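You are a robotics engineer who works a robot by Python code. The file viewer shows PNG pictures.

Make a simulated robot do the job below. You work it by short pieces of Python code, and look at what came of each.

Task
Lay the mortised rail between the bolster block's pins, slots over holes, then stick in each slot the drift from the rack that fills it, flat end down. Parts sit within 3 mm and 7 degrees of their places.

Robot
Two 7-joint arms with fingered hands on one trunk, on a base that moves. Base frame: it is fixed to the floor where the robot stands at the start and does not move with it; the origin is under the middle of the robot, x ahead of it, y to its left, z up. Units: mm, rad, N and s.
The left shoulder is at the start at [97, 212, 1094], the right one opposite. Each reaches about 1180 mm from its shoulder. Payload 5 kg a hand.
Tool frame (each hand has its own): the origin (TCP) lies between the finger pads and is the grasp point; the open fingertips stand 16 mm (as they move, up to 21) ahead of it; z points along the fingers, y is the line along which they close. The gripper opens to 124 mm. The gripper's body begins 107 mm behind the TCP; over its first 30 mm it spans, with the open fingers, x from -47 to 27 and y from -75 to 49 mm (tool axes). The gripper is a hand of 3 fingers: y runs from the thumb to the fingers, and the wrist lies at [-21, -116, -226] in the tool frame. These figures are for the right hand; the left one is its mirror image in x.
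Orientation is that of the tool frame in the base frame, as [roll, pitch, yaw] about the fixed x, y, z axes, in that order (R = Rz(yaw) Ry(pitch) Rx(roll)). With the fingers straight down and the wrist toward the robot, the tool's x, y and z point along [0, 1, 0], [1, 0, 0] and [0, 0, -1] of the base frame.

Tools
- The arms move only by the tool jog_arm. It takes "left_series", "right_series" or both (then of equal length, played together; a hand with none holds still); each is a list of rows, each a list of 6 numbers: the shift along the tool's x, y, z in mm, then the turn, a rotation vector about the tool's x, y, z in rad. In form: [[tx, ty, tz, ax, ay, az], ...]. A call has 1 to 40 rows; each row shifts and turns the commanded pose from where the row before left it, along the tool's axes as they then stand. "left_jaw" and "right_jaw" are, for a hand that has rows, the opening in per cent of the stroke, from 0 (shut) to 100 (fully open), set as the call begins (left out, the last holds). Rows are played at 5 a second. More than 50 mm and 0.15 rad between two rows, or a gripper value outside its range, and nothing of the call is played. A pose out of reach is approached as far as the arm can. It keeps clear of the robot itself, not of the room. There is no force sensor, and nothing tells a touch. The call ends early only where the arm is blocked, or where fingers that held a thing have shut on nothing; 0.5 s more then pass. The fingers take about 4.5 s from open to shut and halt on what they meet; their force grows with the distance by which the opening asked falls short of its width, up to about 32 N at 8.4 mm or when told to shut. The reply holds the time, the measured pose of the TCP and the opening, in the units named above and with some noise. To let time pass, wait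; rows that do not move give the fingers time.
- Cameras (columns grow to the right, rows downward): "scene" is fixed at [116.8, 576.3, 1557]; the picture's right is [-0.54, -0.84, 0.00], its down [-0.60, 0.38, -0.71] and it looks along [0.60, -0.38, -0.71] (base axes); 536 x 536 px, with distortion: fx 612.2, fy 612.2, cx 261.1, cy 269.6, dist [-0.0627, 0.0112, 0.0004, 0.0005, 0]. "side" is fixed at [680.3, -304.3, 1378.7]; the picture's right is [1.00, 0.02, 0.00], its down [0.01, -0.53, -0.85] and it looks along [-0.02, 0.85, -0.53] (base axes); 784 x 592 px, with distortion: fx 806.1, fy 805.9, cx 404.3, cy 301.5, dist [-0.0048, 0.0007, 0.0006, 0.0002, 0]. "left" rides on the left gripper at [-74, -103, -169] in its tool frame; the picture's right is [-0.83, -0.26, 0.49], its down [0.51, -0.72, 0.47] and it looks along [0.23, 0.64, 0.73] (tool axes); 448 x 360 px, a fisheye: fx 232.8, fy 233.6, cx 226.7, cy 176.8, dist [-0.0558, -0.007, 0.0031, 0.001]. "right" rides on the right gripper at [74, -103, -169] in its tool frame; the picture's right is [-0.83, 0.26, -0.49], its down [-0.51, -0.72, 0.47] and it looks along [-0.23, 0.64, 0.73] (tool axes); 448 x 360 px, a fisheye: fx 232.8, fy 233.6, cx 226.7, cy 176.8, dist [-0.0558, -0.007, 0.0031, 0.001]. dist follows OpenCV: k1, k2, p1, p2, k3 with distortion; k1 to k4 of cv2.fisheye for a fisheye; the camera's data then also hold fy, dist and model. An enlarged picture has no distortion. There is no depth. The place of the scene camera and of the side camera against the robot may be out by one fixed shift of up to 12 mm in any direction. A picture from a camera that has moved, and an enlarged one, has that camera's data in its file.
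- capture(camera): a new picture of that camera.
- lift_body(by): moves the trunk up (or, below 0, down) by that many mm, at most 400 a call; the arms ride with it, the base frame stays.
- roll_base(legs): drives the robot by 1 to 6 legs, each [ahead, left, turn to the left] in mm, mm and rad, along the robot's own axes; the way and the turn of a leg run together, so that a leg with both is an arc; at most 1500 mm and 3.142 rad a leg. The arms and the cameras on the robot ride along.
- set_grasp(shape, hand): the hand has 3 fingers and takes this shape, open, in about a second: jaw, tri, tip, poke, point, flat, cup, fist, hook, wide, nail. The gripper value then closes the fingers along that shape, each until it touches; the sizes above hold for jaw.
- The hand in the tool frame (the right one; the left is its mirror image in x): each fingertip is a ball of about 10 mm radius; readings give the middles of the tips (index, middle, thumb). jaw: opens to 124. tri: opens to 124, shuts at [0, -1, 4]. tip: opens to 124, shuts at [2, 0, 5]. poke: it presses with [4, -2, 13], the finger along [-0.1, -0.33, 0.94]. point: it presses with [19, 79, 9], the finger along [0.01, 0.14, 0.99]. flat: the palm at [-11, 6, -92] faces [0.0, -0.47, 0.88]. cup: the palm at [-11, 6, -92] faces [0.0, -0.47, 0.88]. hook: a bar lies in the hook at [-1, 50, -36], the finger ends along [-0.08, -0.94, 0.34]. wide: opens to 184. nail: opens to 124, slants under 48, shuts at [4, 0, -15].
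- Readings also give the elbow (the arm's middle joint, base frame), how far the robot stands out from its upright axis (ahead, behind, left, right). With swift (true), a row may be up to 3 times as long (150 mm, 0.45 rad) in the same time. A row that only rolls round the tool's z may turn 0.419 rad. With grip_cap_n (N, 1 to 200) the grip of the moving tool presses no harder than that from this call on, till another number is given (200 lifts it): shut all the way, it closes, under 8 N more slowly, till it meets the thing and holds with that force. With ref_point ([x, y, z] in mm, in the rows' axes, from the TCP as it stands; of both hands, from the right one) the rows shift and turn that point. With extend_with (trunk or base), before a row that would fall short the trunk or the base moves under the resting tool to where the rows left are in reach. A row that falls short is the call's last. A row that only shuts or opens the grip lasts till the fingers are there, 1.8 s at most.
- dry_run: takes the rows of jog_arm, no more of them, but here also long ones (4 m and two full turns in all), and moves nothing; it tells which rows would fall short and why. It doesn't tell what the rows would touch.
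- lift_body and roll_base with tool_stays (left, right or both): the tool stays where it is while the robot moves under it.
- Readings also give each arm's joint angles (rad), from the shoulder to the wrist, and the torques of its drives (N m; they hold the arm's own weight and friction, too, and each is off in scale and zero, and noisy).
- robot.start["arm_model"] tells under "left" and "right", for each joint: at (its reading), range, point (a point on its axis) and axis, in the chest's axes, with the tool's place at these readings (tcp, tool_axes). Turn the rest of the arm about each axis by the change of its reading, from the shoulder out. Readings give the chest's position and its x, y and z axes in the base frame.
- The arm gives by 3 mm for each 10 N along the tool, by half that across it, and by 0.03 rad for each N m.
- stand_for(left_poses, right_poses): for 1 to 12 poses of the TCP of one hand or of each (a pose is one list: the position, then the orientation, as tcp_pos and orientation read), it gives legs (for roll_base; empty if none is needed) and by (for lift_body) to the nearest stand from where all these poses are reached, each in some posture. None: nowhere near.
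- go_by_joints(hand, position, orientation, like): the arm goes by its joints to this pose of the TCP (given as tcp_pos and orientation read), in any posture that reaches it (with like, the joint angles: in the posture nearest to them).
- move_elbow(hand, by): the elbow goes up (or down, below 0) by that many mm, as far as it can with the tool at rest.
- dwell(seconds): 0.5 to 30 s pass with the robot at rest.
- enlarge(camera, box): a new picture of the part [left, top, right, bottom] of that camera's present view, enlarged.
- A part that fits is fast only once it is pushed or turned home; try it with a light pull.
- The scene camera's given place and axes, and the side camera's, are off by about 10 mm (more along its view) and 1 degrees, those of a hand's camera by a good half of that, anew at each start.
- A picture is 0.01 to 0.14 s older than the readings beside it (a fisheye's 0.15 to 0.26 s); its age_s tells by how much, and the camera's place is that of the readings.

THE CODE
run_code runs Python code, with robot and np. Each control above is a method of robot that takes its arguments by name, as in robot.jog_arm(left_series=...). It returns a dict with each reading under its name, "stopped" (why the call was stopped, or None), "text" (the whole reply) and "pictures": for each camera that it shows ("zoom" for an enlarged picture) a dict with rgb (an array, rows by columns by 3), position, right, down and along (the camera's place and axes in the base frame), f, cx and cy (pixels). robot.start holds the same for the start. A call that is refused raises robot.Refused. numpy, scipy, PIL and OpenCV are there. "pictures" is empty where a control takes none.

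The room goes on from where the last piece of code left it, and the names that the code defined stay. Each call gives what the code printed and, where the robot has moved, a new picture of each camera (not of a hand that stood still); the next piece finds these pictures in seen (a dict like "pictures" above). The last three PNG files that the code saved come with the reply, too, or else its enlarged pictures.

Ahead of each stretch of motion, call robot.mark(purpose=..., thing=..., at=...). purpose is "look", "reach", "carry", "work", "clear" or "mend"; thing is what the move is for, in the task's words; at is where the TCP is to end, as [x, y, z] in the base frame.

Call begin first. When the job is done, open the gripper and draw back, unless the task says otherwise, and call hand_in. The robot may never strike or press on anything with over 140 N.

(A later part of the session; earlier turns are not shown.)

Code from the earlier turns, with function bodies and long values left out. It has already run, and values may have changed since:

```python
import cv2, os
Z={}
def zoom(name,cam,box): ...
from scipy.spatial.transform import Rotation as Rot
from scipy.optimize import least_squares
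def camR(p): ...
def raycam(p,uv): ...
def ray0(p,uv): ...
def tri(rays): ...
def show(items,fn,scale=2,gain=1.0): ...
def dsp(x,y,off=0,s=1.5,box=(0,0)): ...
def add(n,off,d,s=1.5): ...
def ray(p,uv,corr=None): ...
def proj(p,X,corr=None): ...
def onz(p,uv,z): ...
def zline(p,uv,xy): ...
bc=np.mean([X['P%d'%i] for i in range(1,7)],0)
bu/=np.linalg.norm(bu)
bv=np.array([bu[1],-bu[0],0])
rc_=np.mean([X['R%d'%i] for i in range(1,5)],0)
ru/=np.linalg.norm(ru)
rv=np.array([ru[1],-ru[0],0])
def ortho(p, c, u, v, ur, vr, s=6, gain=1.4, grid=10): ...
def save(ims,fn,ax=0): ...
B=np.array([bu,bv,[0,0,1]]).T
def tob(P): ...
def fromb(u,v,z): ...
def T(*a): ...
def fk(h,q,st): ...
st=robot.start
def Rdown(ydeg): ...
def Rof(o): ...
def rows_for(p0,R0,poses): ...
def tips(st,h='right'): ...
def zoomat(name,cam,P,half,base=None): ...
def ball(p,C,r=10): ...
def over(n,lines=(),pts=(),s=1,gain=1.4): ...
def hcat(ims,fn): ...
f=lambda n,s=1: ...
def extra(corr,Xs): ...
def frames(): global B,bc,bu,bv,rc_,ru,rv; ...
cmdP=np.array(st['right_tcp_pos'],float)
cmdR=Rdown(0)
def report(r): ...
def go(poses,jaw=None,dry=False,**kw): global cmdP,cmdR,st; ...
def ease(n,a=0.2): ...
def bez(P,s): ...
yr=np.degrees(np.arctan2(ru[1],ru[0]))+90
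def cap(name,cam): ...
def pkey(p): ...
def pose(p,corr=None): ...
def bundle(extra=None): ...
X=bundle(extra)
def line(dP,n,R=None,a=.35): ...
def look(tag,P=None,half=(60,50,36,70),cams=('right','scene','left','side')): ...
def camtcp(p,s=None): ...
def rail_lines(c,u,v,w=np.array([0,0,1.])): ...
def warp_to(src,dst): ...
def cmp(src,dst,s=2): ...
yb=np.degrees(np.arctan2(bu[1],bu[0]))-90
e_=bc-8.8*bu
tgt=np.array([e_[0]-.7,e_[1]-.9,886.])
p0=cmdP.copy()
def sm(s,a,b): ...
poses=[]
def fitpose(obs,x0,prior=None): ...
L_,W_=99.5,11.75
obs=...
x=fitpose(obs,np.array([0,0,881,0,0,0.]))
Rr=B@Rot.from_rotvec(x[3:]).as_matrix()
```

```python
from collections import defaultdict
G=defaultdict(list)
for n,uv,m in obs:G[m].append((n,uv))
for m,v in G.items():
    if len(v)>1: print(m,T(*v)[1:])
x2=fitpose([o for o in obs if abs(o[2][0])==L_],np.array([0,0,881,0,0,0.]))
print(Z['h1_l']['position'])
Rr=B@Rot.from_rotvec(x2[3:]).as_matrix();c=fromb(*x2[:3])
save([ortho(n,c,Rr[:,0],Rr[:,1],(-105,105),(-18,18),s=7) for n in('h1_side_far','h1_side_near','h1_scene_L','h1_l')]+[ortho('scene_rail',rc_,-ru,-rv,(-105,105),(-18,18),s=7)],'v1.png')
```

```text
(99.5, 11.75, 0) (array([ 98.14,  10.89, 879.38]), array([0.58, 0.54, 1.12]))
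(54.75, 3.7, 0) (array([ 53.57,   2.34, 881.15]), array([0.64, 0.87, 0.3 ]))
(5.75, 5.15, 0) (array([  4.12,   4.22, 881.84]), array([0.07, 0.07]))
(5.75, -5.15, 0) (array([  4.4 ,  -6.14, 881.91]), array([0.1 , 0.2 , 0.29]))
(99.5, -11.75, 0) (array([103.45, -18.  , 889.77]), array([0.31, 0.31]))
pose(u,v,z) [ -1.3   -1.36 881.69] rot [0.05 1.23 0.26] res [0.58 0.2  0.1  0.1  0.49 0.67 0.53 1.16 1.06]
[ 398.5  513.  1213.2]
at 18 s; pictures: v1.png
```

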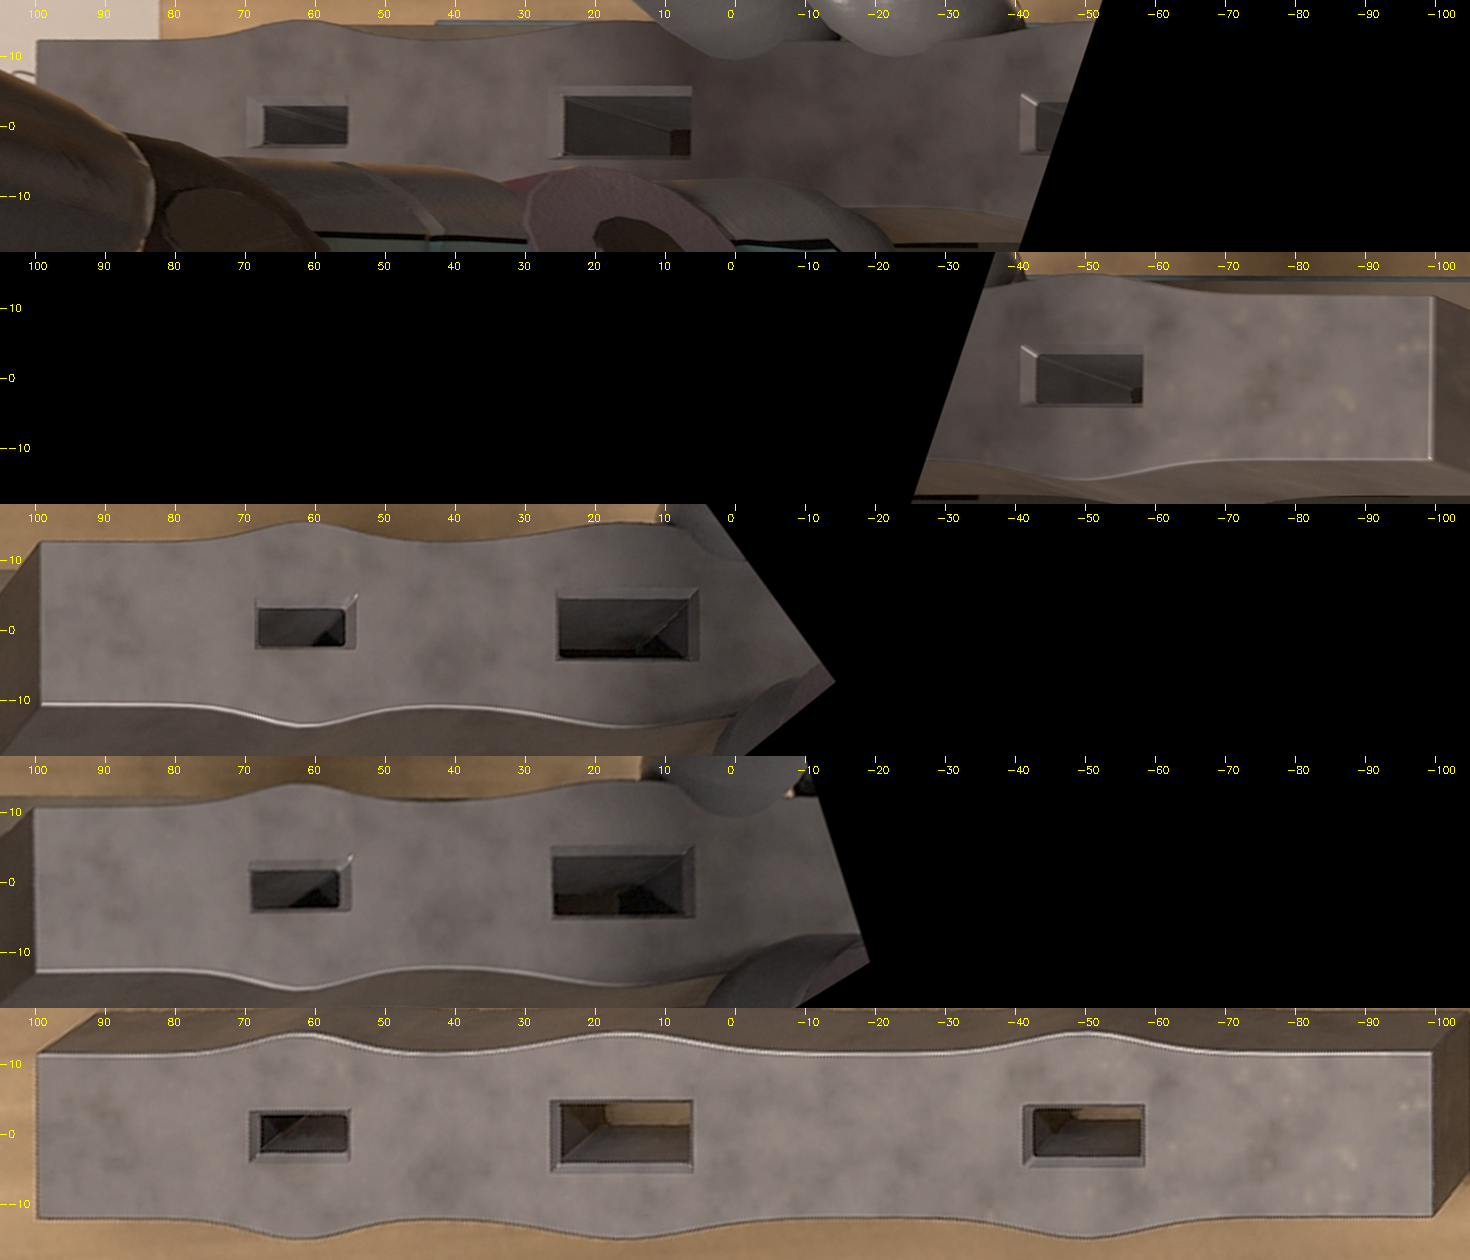

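```python
x=fitpose([o for o in obs if o[0]!='h1_l' and o[1]!=(413,230)],np.array([0,0,881,0,0,0.]))
def correct(x,tgt,n,rot_tgt=np.zeros(3),lead=.5,zeros=2):
    # move so that the object frame x=(u,v,z,rotvec) comes to tgt; sideways and turn first
    c=fromb(*x[:3]);ct=fromb(*tgt)
    dR=B@(Rot.from_rotvec(rot_tgt)*Rot.from_rotvec(x[3:]).inv()).as_rotvec()
    out=[]
    for i,s in enumerate(ease(n,.35)):
        s2=min(1,s/lead);Rm=Rot.from_rotvec(dR*s2).as_matrix()
        cc=c+(ct-c)*np.array([s2,s2,s])
        out.append((cc+Rm@(cmdP-c),Rm@cmdR))
    return out+[out[-1]]*zeros
r=go(correct(x,(0,0,862.5),6))
zoom('h2_side_far','side',[300,340,430,440]);zoom('h2_side_near','side',[345,425,475,525])
zoom('h2_scene_L','scene',[140,305,230,395])
RL=rail_lines(fromb(0,0,862.5),-bu,-bv)
hcat([over('h2_side_far'),over('h2_side_near')],'v1.png');hcat([over('h2_scene_L',s=1.5)],'v2.png')
def rail_ortho(ns,c,u,v,s=7):
    ims=[]
    for n in ns:
        im=ortho(n,c,u,v,(-110,110),(-22,22),s=s)
        for u0,u1,w in((-99.5,99.5,11.75),(54.75,69.25,3.7),(5.75,26.25,5.15),(-58.65,-41.15,4.4)):
            for uu in(u0,u1):
                for vv in(-w,w): cv2.circle(im,(int(round((110-uu)*s*16)),int(round((22-vv)*s*16))),20,(0,255,0),-1,cv2.LINE_AA,4)
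        ims.append(im)
    return ims
save(rail_ortho(('h2_side_far','h2_side_near','h2_scene_L'),fromb(0,0,862.5),bu,bv),'v3.png')
```

```text
pose(u,v,z) [ -1.45  -0.93 881.97] rot [-0.52  1.21  0.42] res [0.16 0.07 0.06 0.27 0.2  0.3  0.4  0.27 0.27 0.16 0.32 0.39 0.28 0.18 0.14]
rows 8 max 4.3 0.011
t 19.6 stopped None tcp [648.6 302.9 865.4] err [ 1.76  0.62 -1.29] roterr deg [ 0.02 -0.02 -0.13]
 gap 17.4 [[8.5, 18.0, 5.1], [-15.3, 18.6, 3.1], [-0.2, -19.7, 3.3]] 
 q [2.522, -0.012, -1.883, 1.761, 1.162, -1.147, 1.574] tau [35.12, 7.01, 22.67, -5.15, -1.81, 0.41, 0.31] elbow [552.7, -173.6, 1237.1] chest [81.6, 0.9, 1107.1] [1.4, -0.7, 0.002]
h2_side_far 4764.0 624.2 -227.7 (591, 784, 3)
h2_side_near 4764.0 358.5 -729.9 (591, 784, 3)
h2_scene_L 3622.5 720.2 -209.7 (536, 536, 3)
at 20 s; pictures: scene, right, side, v1.png, v2.png, v3.png
```

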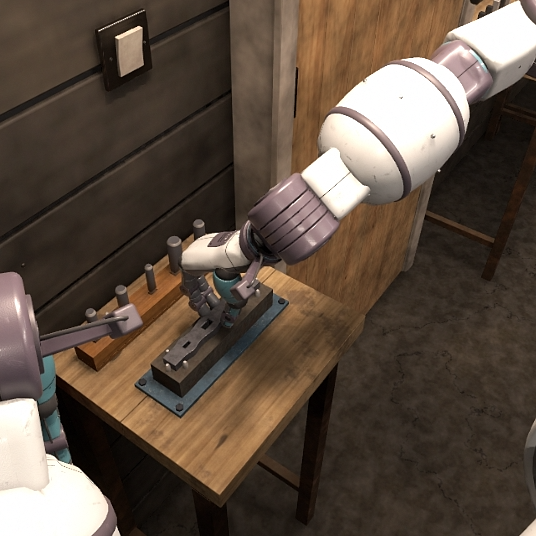

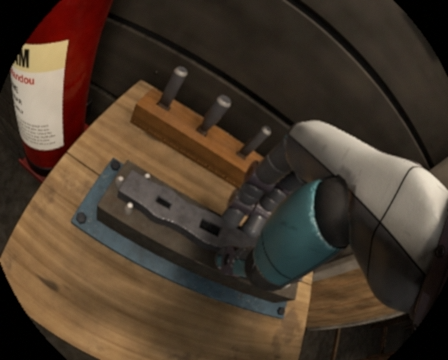

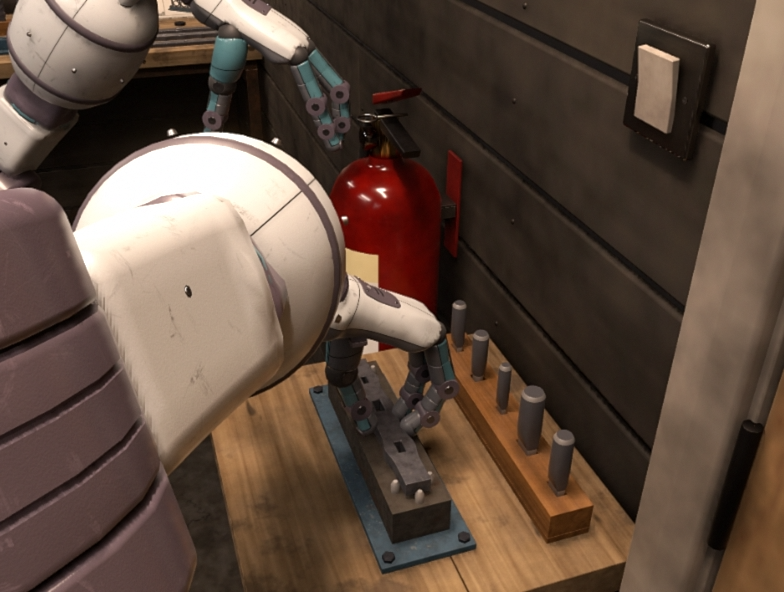

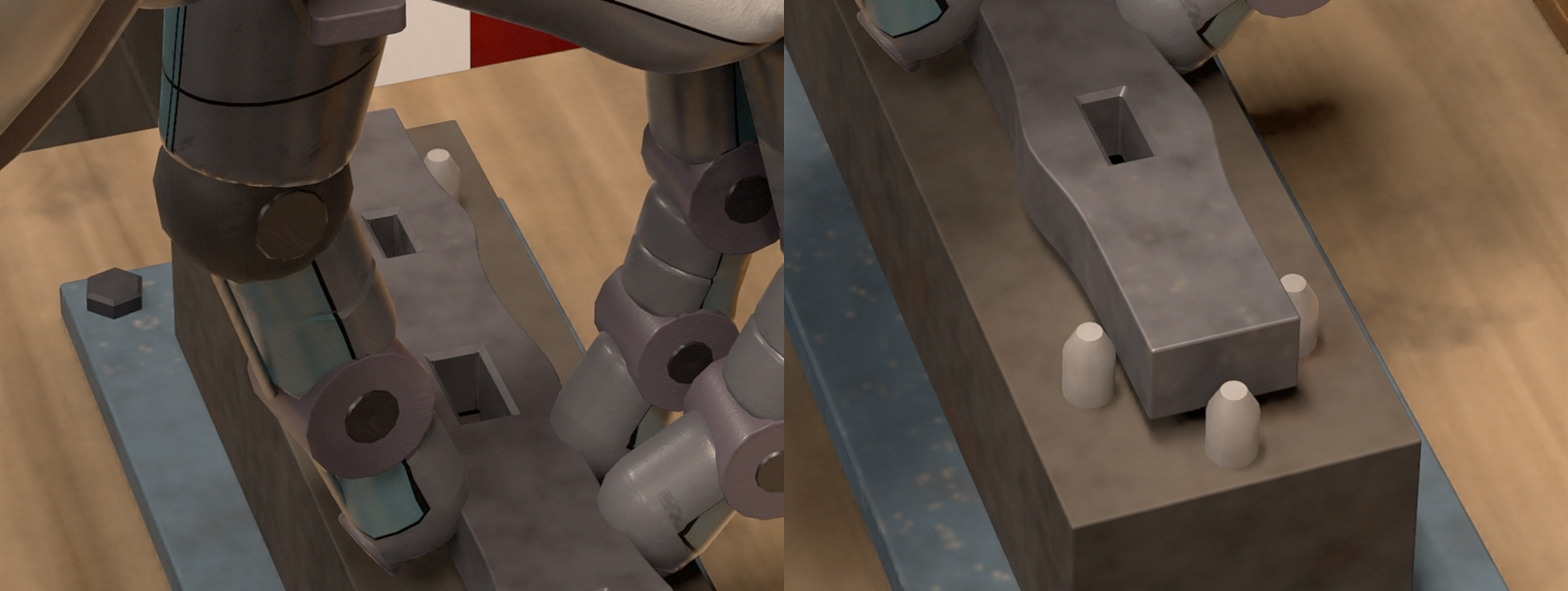

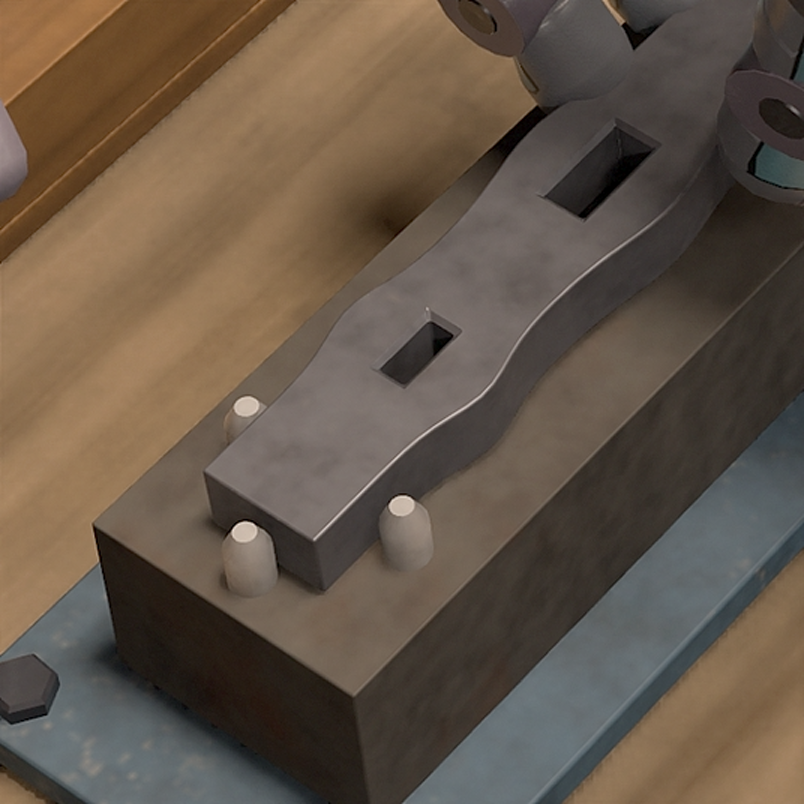

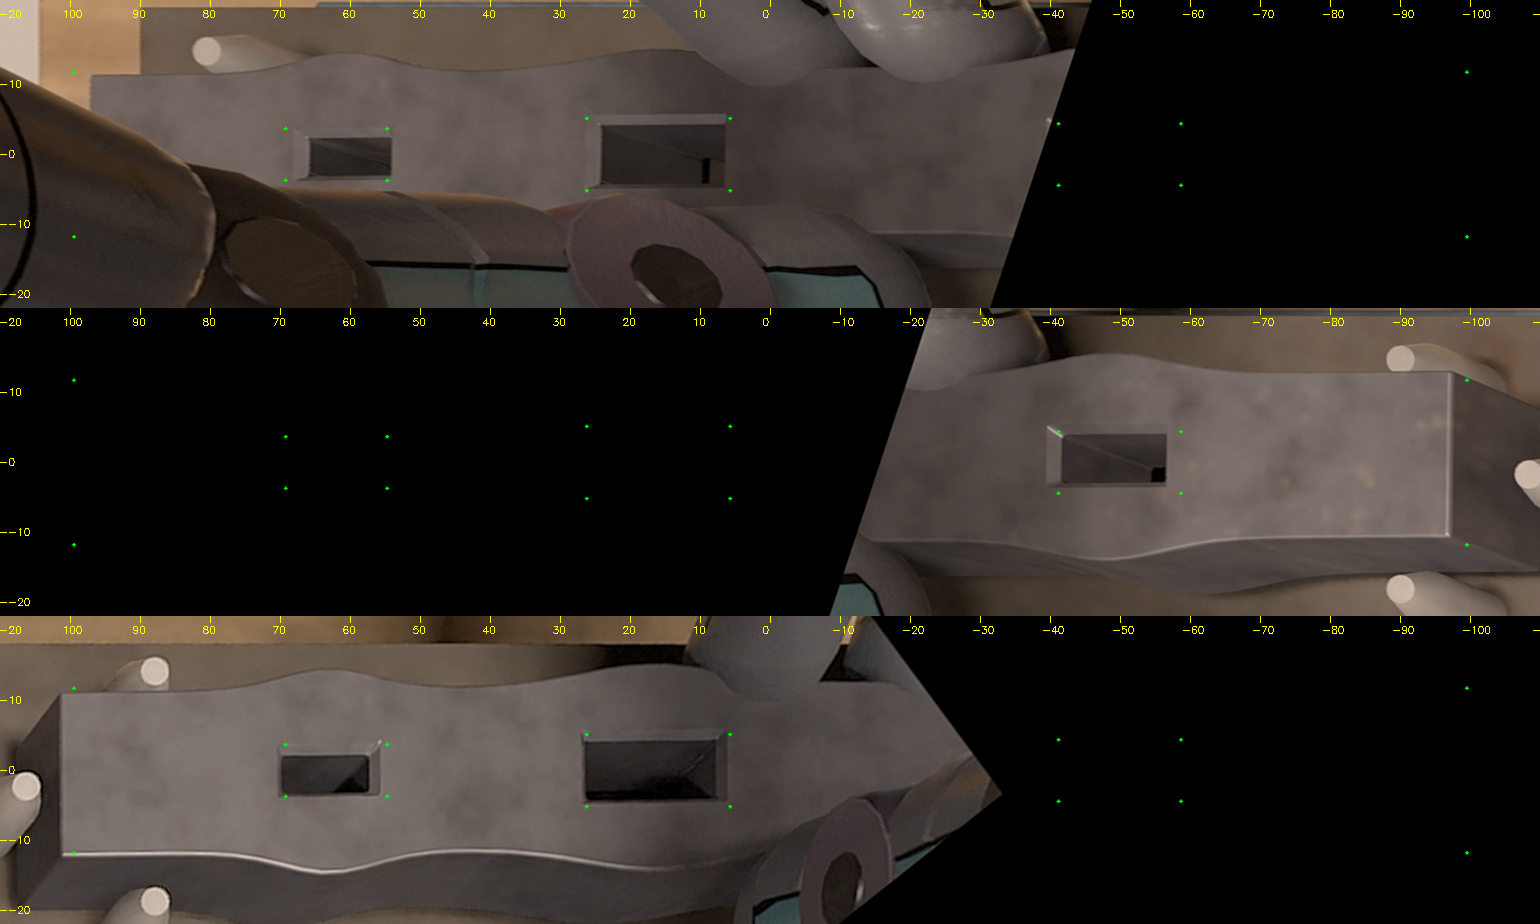

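```python
print(np.linalg.det(B))
obs=[('h2_side_far',(395,109),(L_,W_,0)),('h2_side_far',(521,414),(5.75,5.15,0)),('h2_side_far',(461,425),(5.75,-5.15,0)),
('h2_side_near',(1153-784,351),(-L_,-W_,0)),('h2_side_near',(1299-784,317),(-L_,W_,0)),('h2_side_near',(1151-784,419),(-L_,-W_,-13.5)),('h2_side_near',(1297-784,386),(-L_,W_,-13.5)),('h2_side_near',(1076-784,96),(-41.15,-4.4,0)),('h2_side_near',(1127-784,85),(-41.15,4.4,0)),
('h2_scene_L',dsp(204,471),(L_,W_,0)),('h2_scene_L',dsp(315,541),(L_,-W_,0)),('h2_scene_L',dsp(324,591),(L_,-W_,-13.5)),('h2_scene_L',dsp(427,307),(54.75,3.7,0)),('h2_scene_L',dsp(462,329),(54.75,-3.7,0)),('h2_scene_L',dsp(616,119),(5.75,5.15,0)),('h2_scene_L',dsp(662,146),(5.75,-5.15,0))]
x=fitpose(obs,np.array([0,0,862,0,0,0.]))
Rr=B@Rot.from_rotvec(x[3:]).as_matrix()
for m in((L_,0,0),(-L_,0,0),(0,W_,0),(0,-W_,0)):print(tob(fromb(*x[:3])+Rr@m))
print(B.T@cmdR*57.3,B.T@Rof(st['right_orientation'])*57.3)
def correct(x,tgt,n,rot_tgt=np.zeros(3),lead=.5,zeros=2):
    c=fromb(*x[:3]);ct=fromb(*tgt)
    dR=Rot.from_matrix(B@(Rot.from_rotvec(rot_tgt)*Rot.from_rotvec(x[3:]).inv()).as_matrix()@B.T).as_rotvec()
    out=[]
    for i,s in enumerate(ease(n,.35)):
        s2=min(1,s/lead);Rm=Rot.from_rotvec(dR*s2).as_matrix()
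        cc=c+(ct-c)*np.array([s2,s2,s])
        out.append((cc+Rm@(cmdP-c),Rm@cmdR))
    return out+[out[-1]]*zeros
```

```text
-1.0000000000000004
pose(u,v,z) [  0.53   0.73 862.38] rot [-1.08  1.19  0.03] res [0.17 0.17 0.27 0.1  0.19 0.19 0.27 0.33 0.25 0.28 0.26 0.16 0.55 0.35 0.38 0.2 ]
[100.01   0.77 860.3 ]
[-98.95   0.69 864.45]
[  0.52  12.47 862.16]
[  0.54 -11.02 862.6 ]
[[ 57.29  -0.43  -1.21]
 [  0.42  57.3   -0.52]
 [ -1.22  -0.51 -57.28]] [[ 57.28  -0.56  -1.2 ]
 [  0.54  57.3   -0.5 ]
 [ -1.2   -0.49 -57.29]]
at 20 s; pictures: none, as the robot has not moved
```

```python
r=go(correct(x,(0.05,0.05,859.2),3))
zoom('h3_side_far','side',[300,340,430,440]);zoom('h3_side_near','side',[345,425,475,525])
zoom('h3_scene_L','scene',[140,305,230,395]);zoomat('h3_l','left',[bc+80*bu+[0,0,15]],30)
save(rail_ortho(('h3_side_far','h3_side_near','h3_scene_L','h3_l'),fromb(0,0,859.3),bu,bv),'v3.png')
```

```text
rows 5 max 1.5 0.016
t 20.7 stopped None tcp [647.6 301.2 862.9] err [ 1.25 -0.28 -0.42] roterr deg [-0.05  0.17  0.08]
 gap 17.5 [[8.5, 18.0, 5.1], [-15.3, 18.6, 3.1], [-0.2, -19.7, 3.3]] 
 q [2.513, 0.002, -1.885, 1.778, 1.133, -1.134, 1.6] tau [31.73, 5.15, 22.19, -3.69, -1.42, 0.16, 0.22] elbow [554.5, -174.6, 1233.3] chest [81.6, 0.8, 1107.1] [1.4, -0.7, 0.002]
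h3_side_far 4764.0 624.2 -227.7 (591, 784, 3)
h3_side_near 4764.0 358.5 -729.9 (591, 784, 3)
h3_scene_L 3622.5 720.2 -209.7 (536, 536, 3)
at 21 s; pictures: scene, side, v3.png
```

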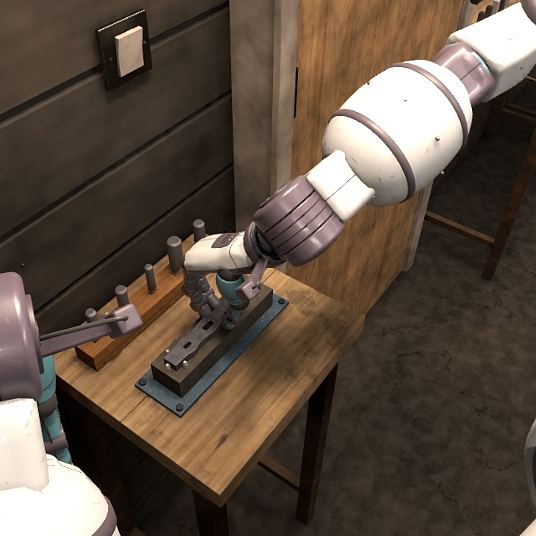

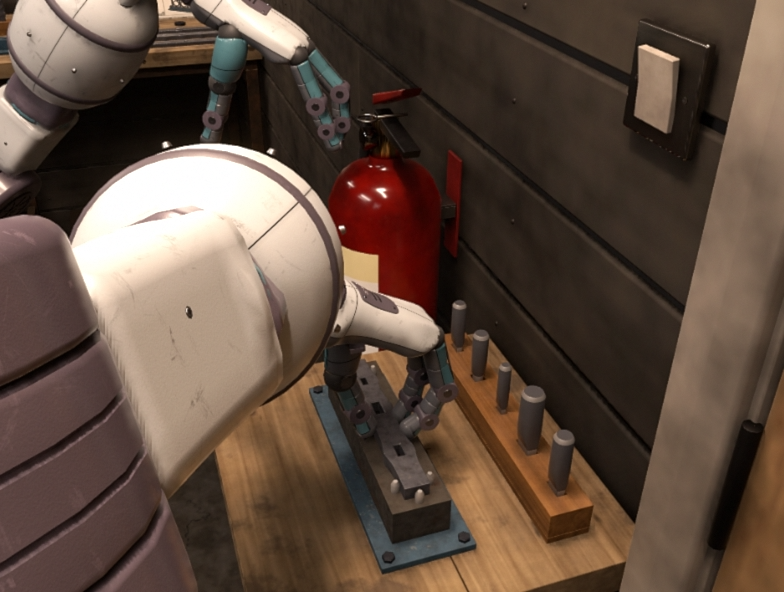

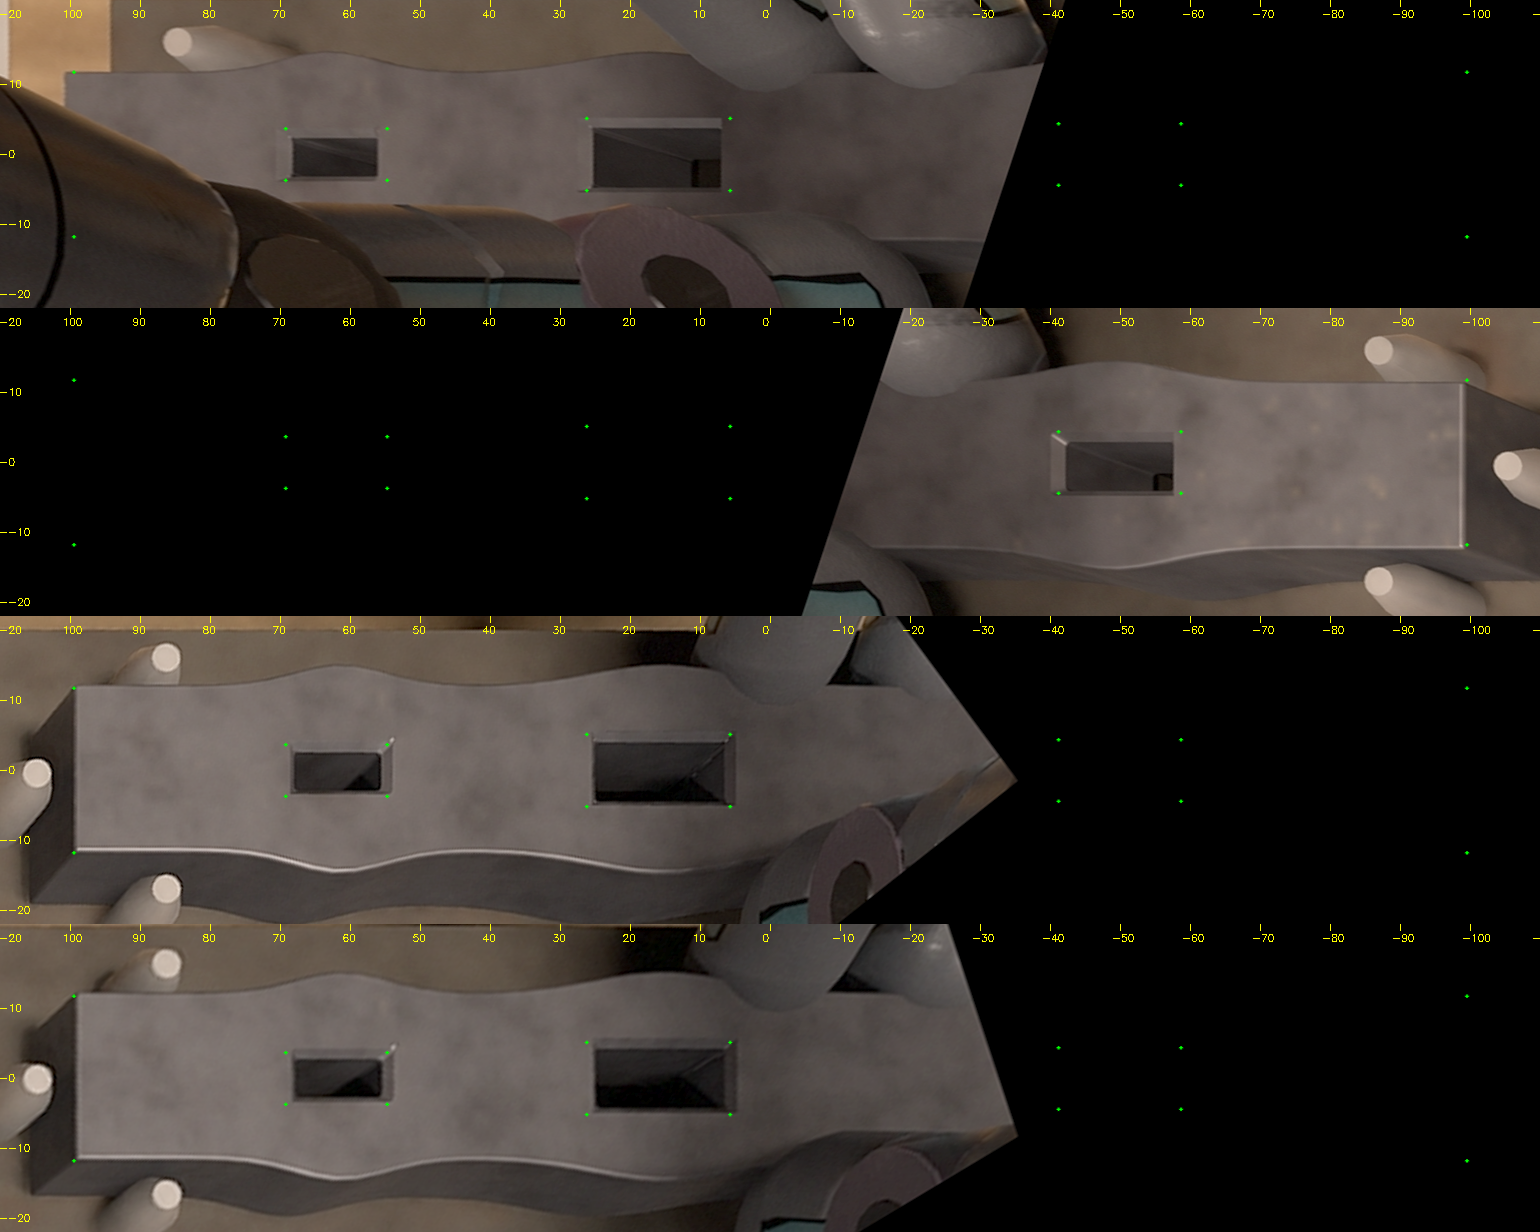

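```python
print('screw',T(('side_rack_far',(442,151)),('R0_c',dsp(82,196))))
print('table back',tob(onz('side_rack_far',(405,194),800.5)),tob(onz('R0_c',dsp(46,223),800.5)),tob(onz('side_rack_near',(692,497),800.5)))
print('switch',T(('S0_side',(640,19)),('S0_scene',(95,28)))[1],T(('S0_side',(690,159)),('S0_scene',(151,68)))[1])
zoom('k_side','side',[300,280,520,450]);zoom('k_scene','scene',[165,230,275,340]);zoomat('k_left','left',[np.array(st['right_tcp_pos'])+[20,10,50]],50)
cap('k_R','right');zoom('k_r','right',[110,0,290,170])
hcat([over('k_side',gain=1.6)],'v1.png');hcat([over('k_scene',s=1.4,gain=1.6),over('k_left',s=1.5,gain=1.6)],'v2.png');hcat([over('k_r',s=2,gain=1.8)],'v3.png')
```

```text
screw (array([773.95, 541.87, 823.75]), array([170.03, 204.67, 823.75]), array([0.11, 0.11]))
table back [184.88 201.98 800.5 ] [187.61 197.77 800.5 ] [-152.64  199.55  800.5 ]
switch [ -36.77  197.86 1237.85] [-122.6   199.6  1151.92]
k_side 2803.0 372.1 74.7 (591, 784, 3)
k_scene 2974.6 468.2 193.1 (536, 536, 3)
k_r 384.5 303.1 458.3 (448, 448, 3)
at 21 s; pictures: v1.png, v2.png, v3.png
```

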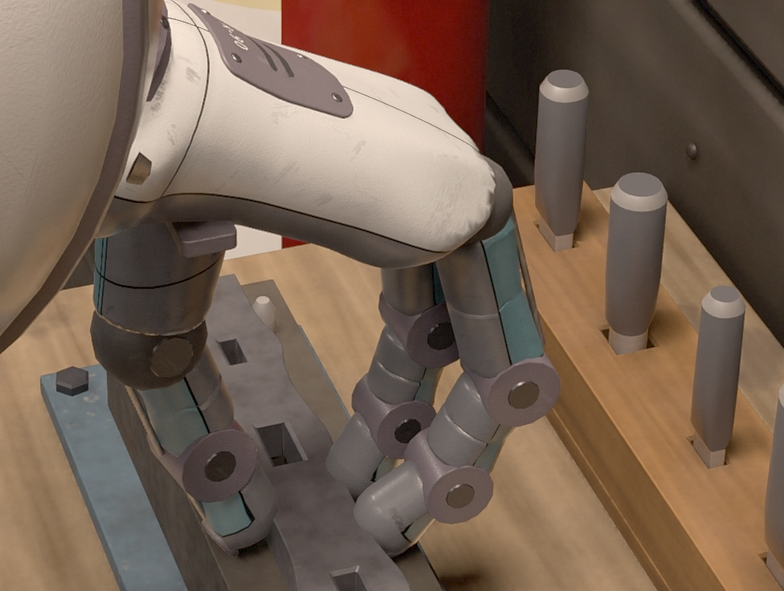

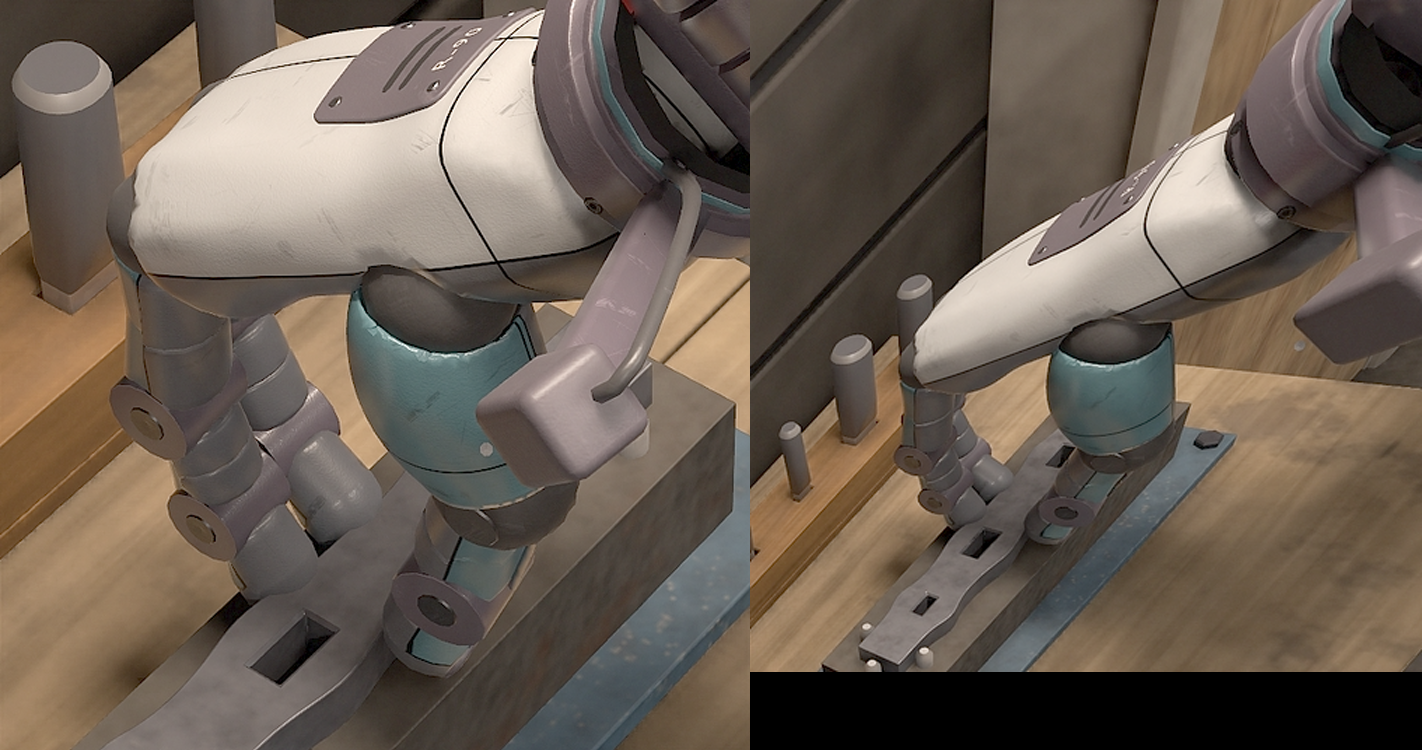

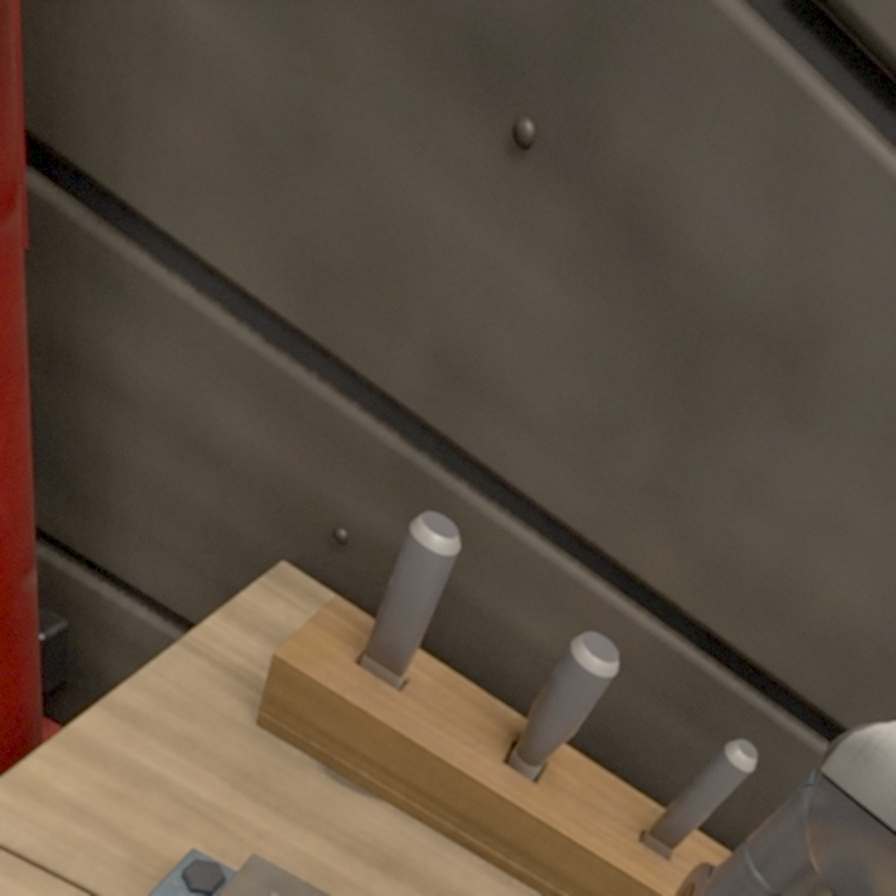

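```python
Rt=Rof(st['right_orientation']);Pt=np.array(st['right_tcp_pos'])
def ontoolx(n,uv,xv):
    o,d=ray(n,uv);o=Rt.T@(o-Pt);d=Rt.T@d;return o+d*(xv-o[0])/d[0]
Pi=T(('k_scene',dsp(146,423,0,1.4)),('k_left',dsp(910,460,750)));print(Rt.T@(Pi[0]-Pt),Pi[2])
for xv in(20,25,30):print('idx PIP +',ontoolx('k_scene',dsp(146,423,0,1.4),xv),' -',ontoolx('k_side',(440,335),xv-23))
for xv in(-28,-32,-36):print('mid PIP',ontoolx('k_side',(523,395),xv),'edge',ontoolx('k_side',(559,385),xv),'MCP edge',ontoolx('k_side',(513,195),xv+12))
print('screws',T(('k_side',(692,150)),('k_r',dsp(340,535,0,2)))[1:],T(('S0_side',(513,220)),('k_r',dsp(524,132,0,2)))[1:])
for k in('D1','D3','D5'):print(k,tob(X[k]))
# vertical-plane rectified views of the drifts
def vortho(n,c,hr=(-16,16),zr=(-10,70),s=8,gain=1.6):
    o,_=pose(Z[n]);d=c-o;d[2]=0;d/=np.linalg.norm(d);h=np.array([-d[1],d[0],0])
    return ortho(n,c,h,np.array([0,0,1.]),hr,zr,s=s,gain=gain,grid=5)
ims=[]
for k in('D1','D3','D5'):
    c=X[k].copy();c[2]=835.7
    zoomat('s_'+k,'side',[c+[0,0,30]],66);zoomat('l_'+k,'left',[c+[0,0,30]],28)
    ims+=[vortho('s_'+k,c),vortho('l_'+k,c)]
hcat(ims,'v1.png')
```

```text
[ 23.11  39.08 -42.39] [0.74 0.74]
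idx PIP + [ 20.    41.94 -36.89]  - [ -3.    36.81 -46.96]
idx PIP + [ 25.    36.7  -44.61]  - [  2.    38.75 -42.92]
idx PIP + [ 30.    31.47 -52.34]  - [  7.    40.7  -38.88]
mid PIP [-28.    51.6  -41.15] edge [-28.    62.06 -41.99] MCP edge [-16.    51.17 -98.71]
mid PIP [-32.    49.87 -44.57] edge [-32.    60.25 -45.4 ] MCP edge [ -20.     49.47 -101.65]
mid PIP [-36.    48.13 -47.99] edge [-36.    58.44 -48.81] MCP edge [ -24.     47.78 -104.59]
screws (array([171.47, 205.91, 823.42]), array([0.74, 0.74])) (array([154.14, 205.96, 973.47]), array([0.26, 0.26]))
D1 [119.78 130.04 897.56]
D3 [ -0.12 130.03 894.18]
D5 [-119.54  129.81  900.3 ]
at 21 s; pictures: v1.png
```

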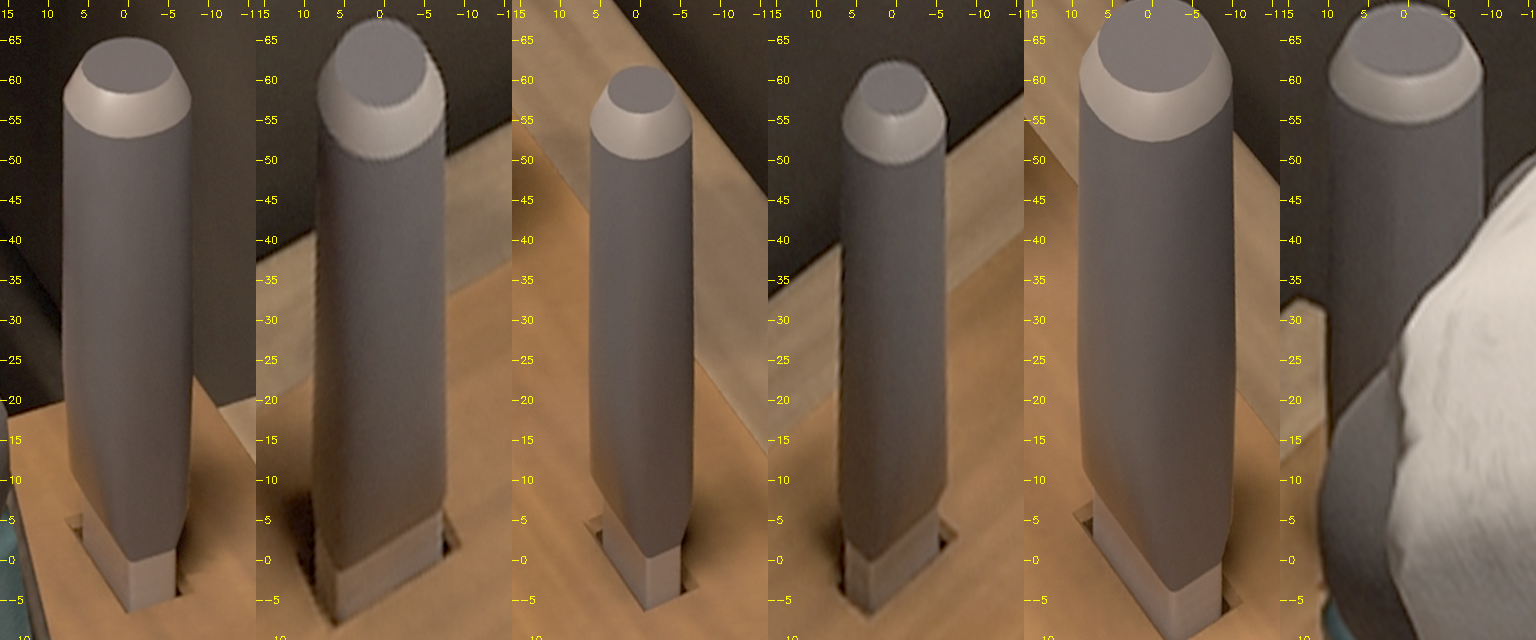

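```python
OFF=np.array([-0.2,1.0,-0.6])   # real minus commanded, block axes
def cmd_at(u,v,z): return fromb(u-OFF[0],v-OFF[1],z-OFF[2])
def path(ctrl,n,R=None,a=.25,zeros=2):
    # rounded path through control points (B-spline, clamped), eased by arc length
    from scipy.interpolate import BSpline
    C=np.array([cmdP]+[np.array(c,float) for c in ctrl]);k=min(2,len(C)-1)
    t=np.r_[[0]*k,np.linspace(0,1,len(C)-k+1),[1]*k];Pn=BSpline(t,C,k)(np.linspace(0,1,600))
    L=np.r_[0,np.cumsum(np.linalg.norm(np.diff(Pn,axis=0),axis=1))];L/=L[-1]
    R1_=cmdR if R is None else R;w=Rot.from_matrix(R1_@cmdR.T).as_rotvec()
    out=[(np.array([np.interp(s,L,Pn[:,i]) for i in range(3)]),Rot.from_rotvec(w*np.clip((s-.15)/.6,0,1)).as_matrix()@cmdR) for s in ease(n,a)]
    return out+[out[-1]]*zeros
RB=Rdown(yb)
gD=(123.3,128.3,882.)
ps=path([cmdP+[0,0,30],cmdP+[0,0,68],cmd_at(gD[0],gD[1],934),cmd_at(gD[0],gD[1],908),cmd_at(*gD)],17,RB)
print(np.array([tob(p) for p,_ in ps]))
if go(ps,dry=True):
    robot.mark(purpose='clear',thing='mortised rail',at=[float(v) for v in cmdP])
    r=go([(cmdP,cmdR)],jaw=24)
    if r['right_finger_gap']>27:
        robot.mark(purpose='reach',thing='medium drift',at=[float(v) for v in fromb(*gD)])
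        r=go(ps)
        tp=tips(st);print(np.array([tob(t) for t in tp]))
        ns=look('d1',P=[X['D1']-[0,0,25]],half=(60,45,34,70))
        print(tob(camtcp(Z['d1_R'])),tob(fk('right',st['right_joint angles'],st)[0]),tob(st['right_tcp_pos']),tob(cmdP))
        hcat([over(ns[0],pts=tp,s=1.5,gain=1.7),over(ns[2],pts=tp,s=1.5,gain=1.7)],'v1.png');hcat([over(ns[1],pts=tp,s=1.1,gain=1.7),over(ns[3],pts=tp,gain=1.7)],'v2.png')
        zoom('h4_side_far','side',[300,340,430,440]);zoom('h4_side_near','side',[345,425,475,525])
        zoom('h4_scene_L','scene',[140,305,230,395]);zoom('h4_scene_R','scene',[195,255,285,345])
        save(rail_ortho(('h4_side_far','h4_side_near','h4_scene_L','h4_scene_R'),fromb(0,0,859.7),bu,bv),'v3.png')
```

```text
[[ -8.42  -0.82 867.04]
 [ -8.42  -0.82 877.67]
 [ -8.42  -0.82 893.79]
 [ -8.39  -0.78 913.22]
 [  2.54   9.83 924.93]
 [ 16.7   23.58 929.16]
 [ 31.1   37.57 931.34]
 [ 45.57  51.62 932.49]
 [ 60.06  65.69 933.02]
 [ 74.55  79.76 933.13]
 [ 89.04  93.83 932.75]
 [103.5  107.87 931.48]
 [117.75 121.71 928.  ]
 [123.5  127.3  913.07]
 [123.5  127.3  896.95]
 [123.5  127.3  886.31]
 [123.5  127.3  882.6 ]
 [123.5  127.3  882.6 ]
 [123.5  127.3  882.6 ]]
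rows 19 max 20.2 0.001
every row is in reach
right fingertips at the last pose, as now bent (base frame): [[733.0, 485.0, 877.0], [743.0, 464.0, 879.0], [701.0, 464.0, 880.0]]
rows 1 max 0.0 0.0
t 22.1 stopped None tcp [648.3 301.2 862.6] err [ 1.95 -0.28 -0.72] roterr deg [0.06 0.21 0.08]
 gap 31.5 [[8.3, 25.1, 4.9], [-15.1, 24.1, 5.2], [0.3, -26.4, 3.4]] 
 q [2.512, 0.0, -1.885, 1.777, 1.131, -1.134, 1.6] tau [30.84, 6.21, 21.0, -2.6, -1.43, 0.05, 0.02] elbow [555.1, -177.7, 1232.6] chest [81.3, 0.8, 1107.1] [1.4, -0.7, 0.002]
rows 19 max 20.2 0.001
t 26.0 stopped None tcp [719.7 470.  881.9] err [ 1.23 -0.64 -0.7 ] roterr deg [-0.14  0.04  0.09]
 gap 31.5 [[8.3, 25.1, 4.9], [-15.1, 24.1, 5.2], [0.3, -26.4, 3.4]] 
 q [2.238, -0.325, -1.592, 1.143, 1.03, -1.283, 1.192] tau [32.05, 0.34, 18.74, -0.28, -1.25, 0.68, 0.12] elbow [540.9, -24.4, 1111.8] chest [81.1, 0.7, 1107.3] [1.4, -0.7, 0.002]
[[130.79 153.3  876.94]
 [107.39 152.33 876.69]
 [122.72 101.81 878.54]]
[125.72 129.62 881.98] [124.48 129.85 883.79] [122.46 128.22 881.9 ] [123.5 127.3 882.6]
h4_side_far 4764.0 624.2 -227.7 (591, 784, 3)
h4_side_near 4764.0 358.5 -729.9 (591, 784, 3)
h4_scene_L 3622.5 720.2 -209.7 (536, 536, 3)
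h4_scene_R 3639.4 393.7 86.8 (536, 536, 3)
at 26 s; pictures: scene, right, side, v1.png, v2.png, v3.png
```

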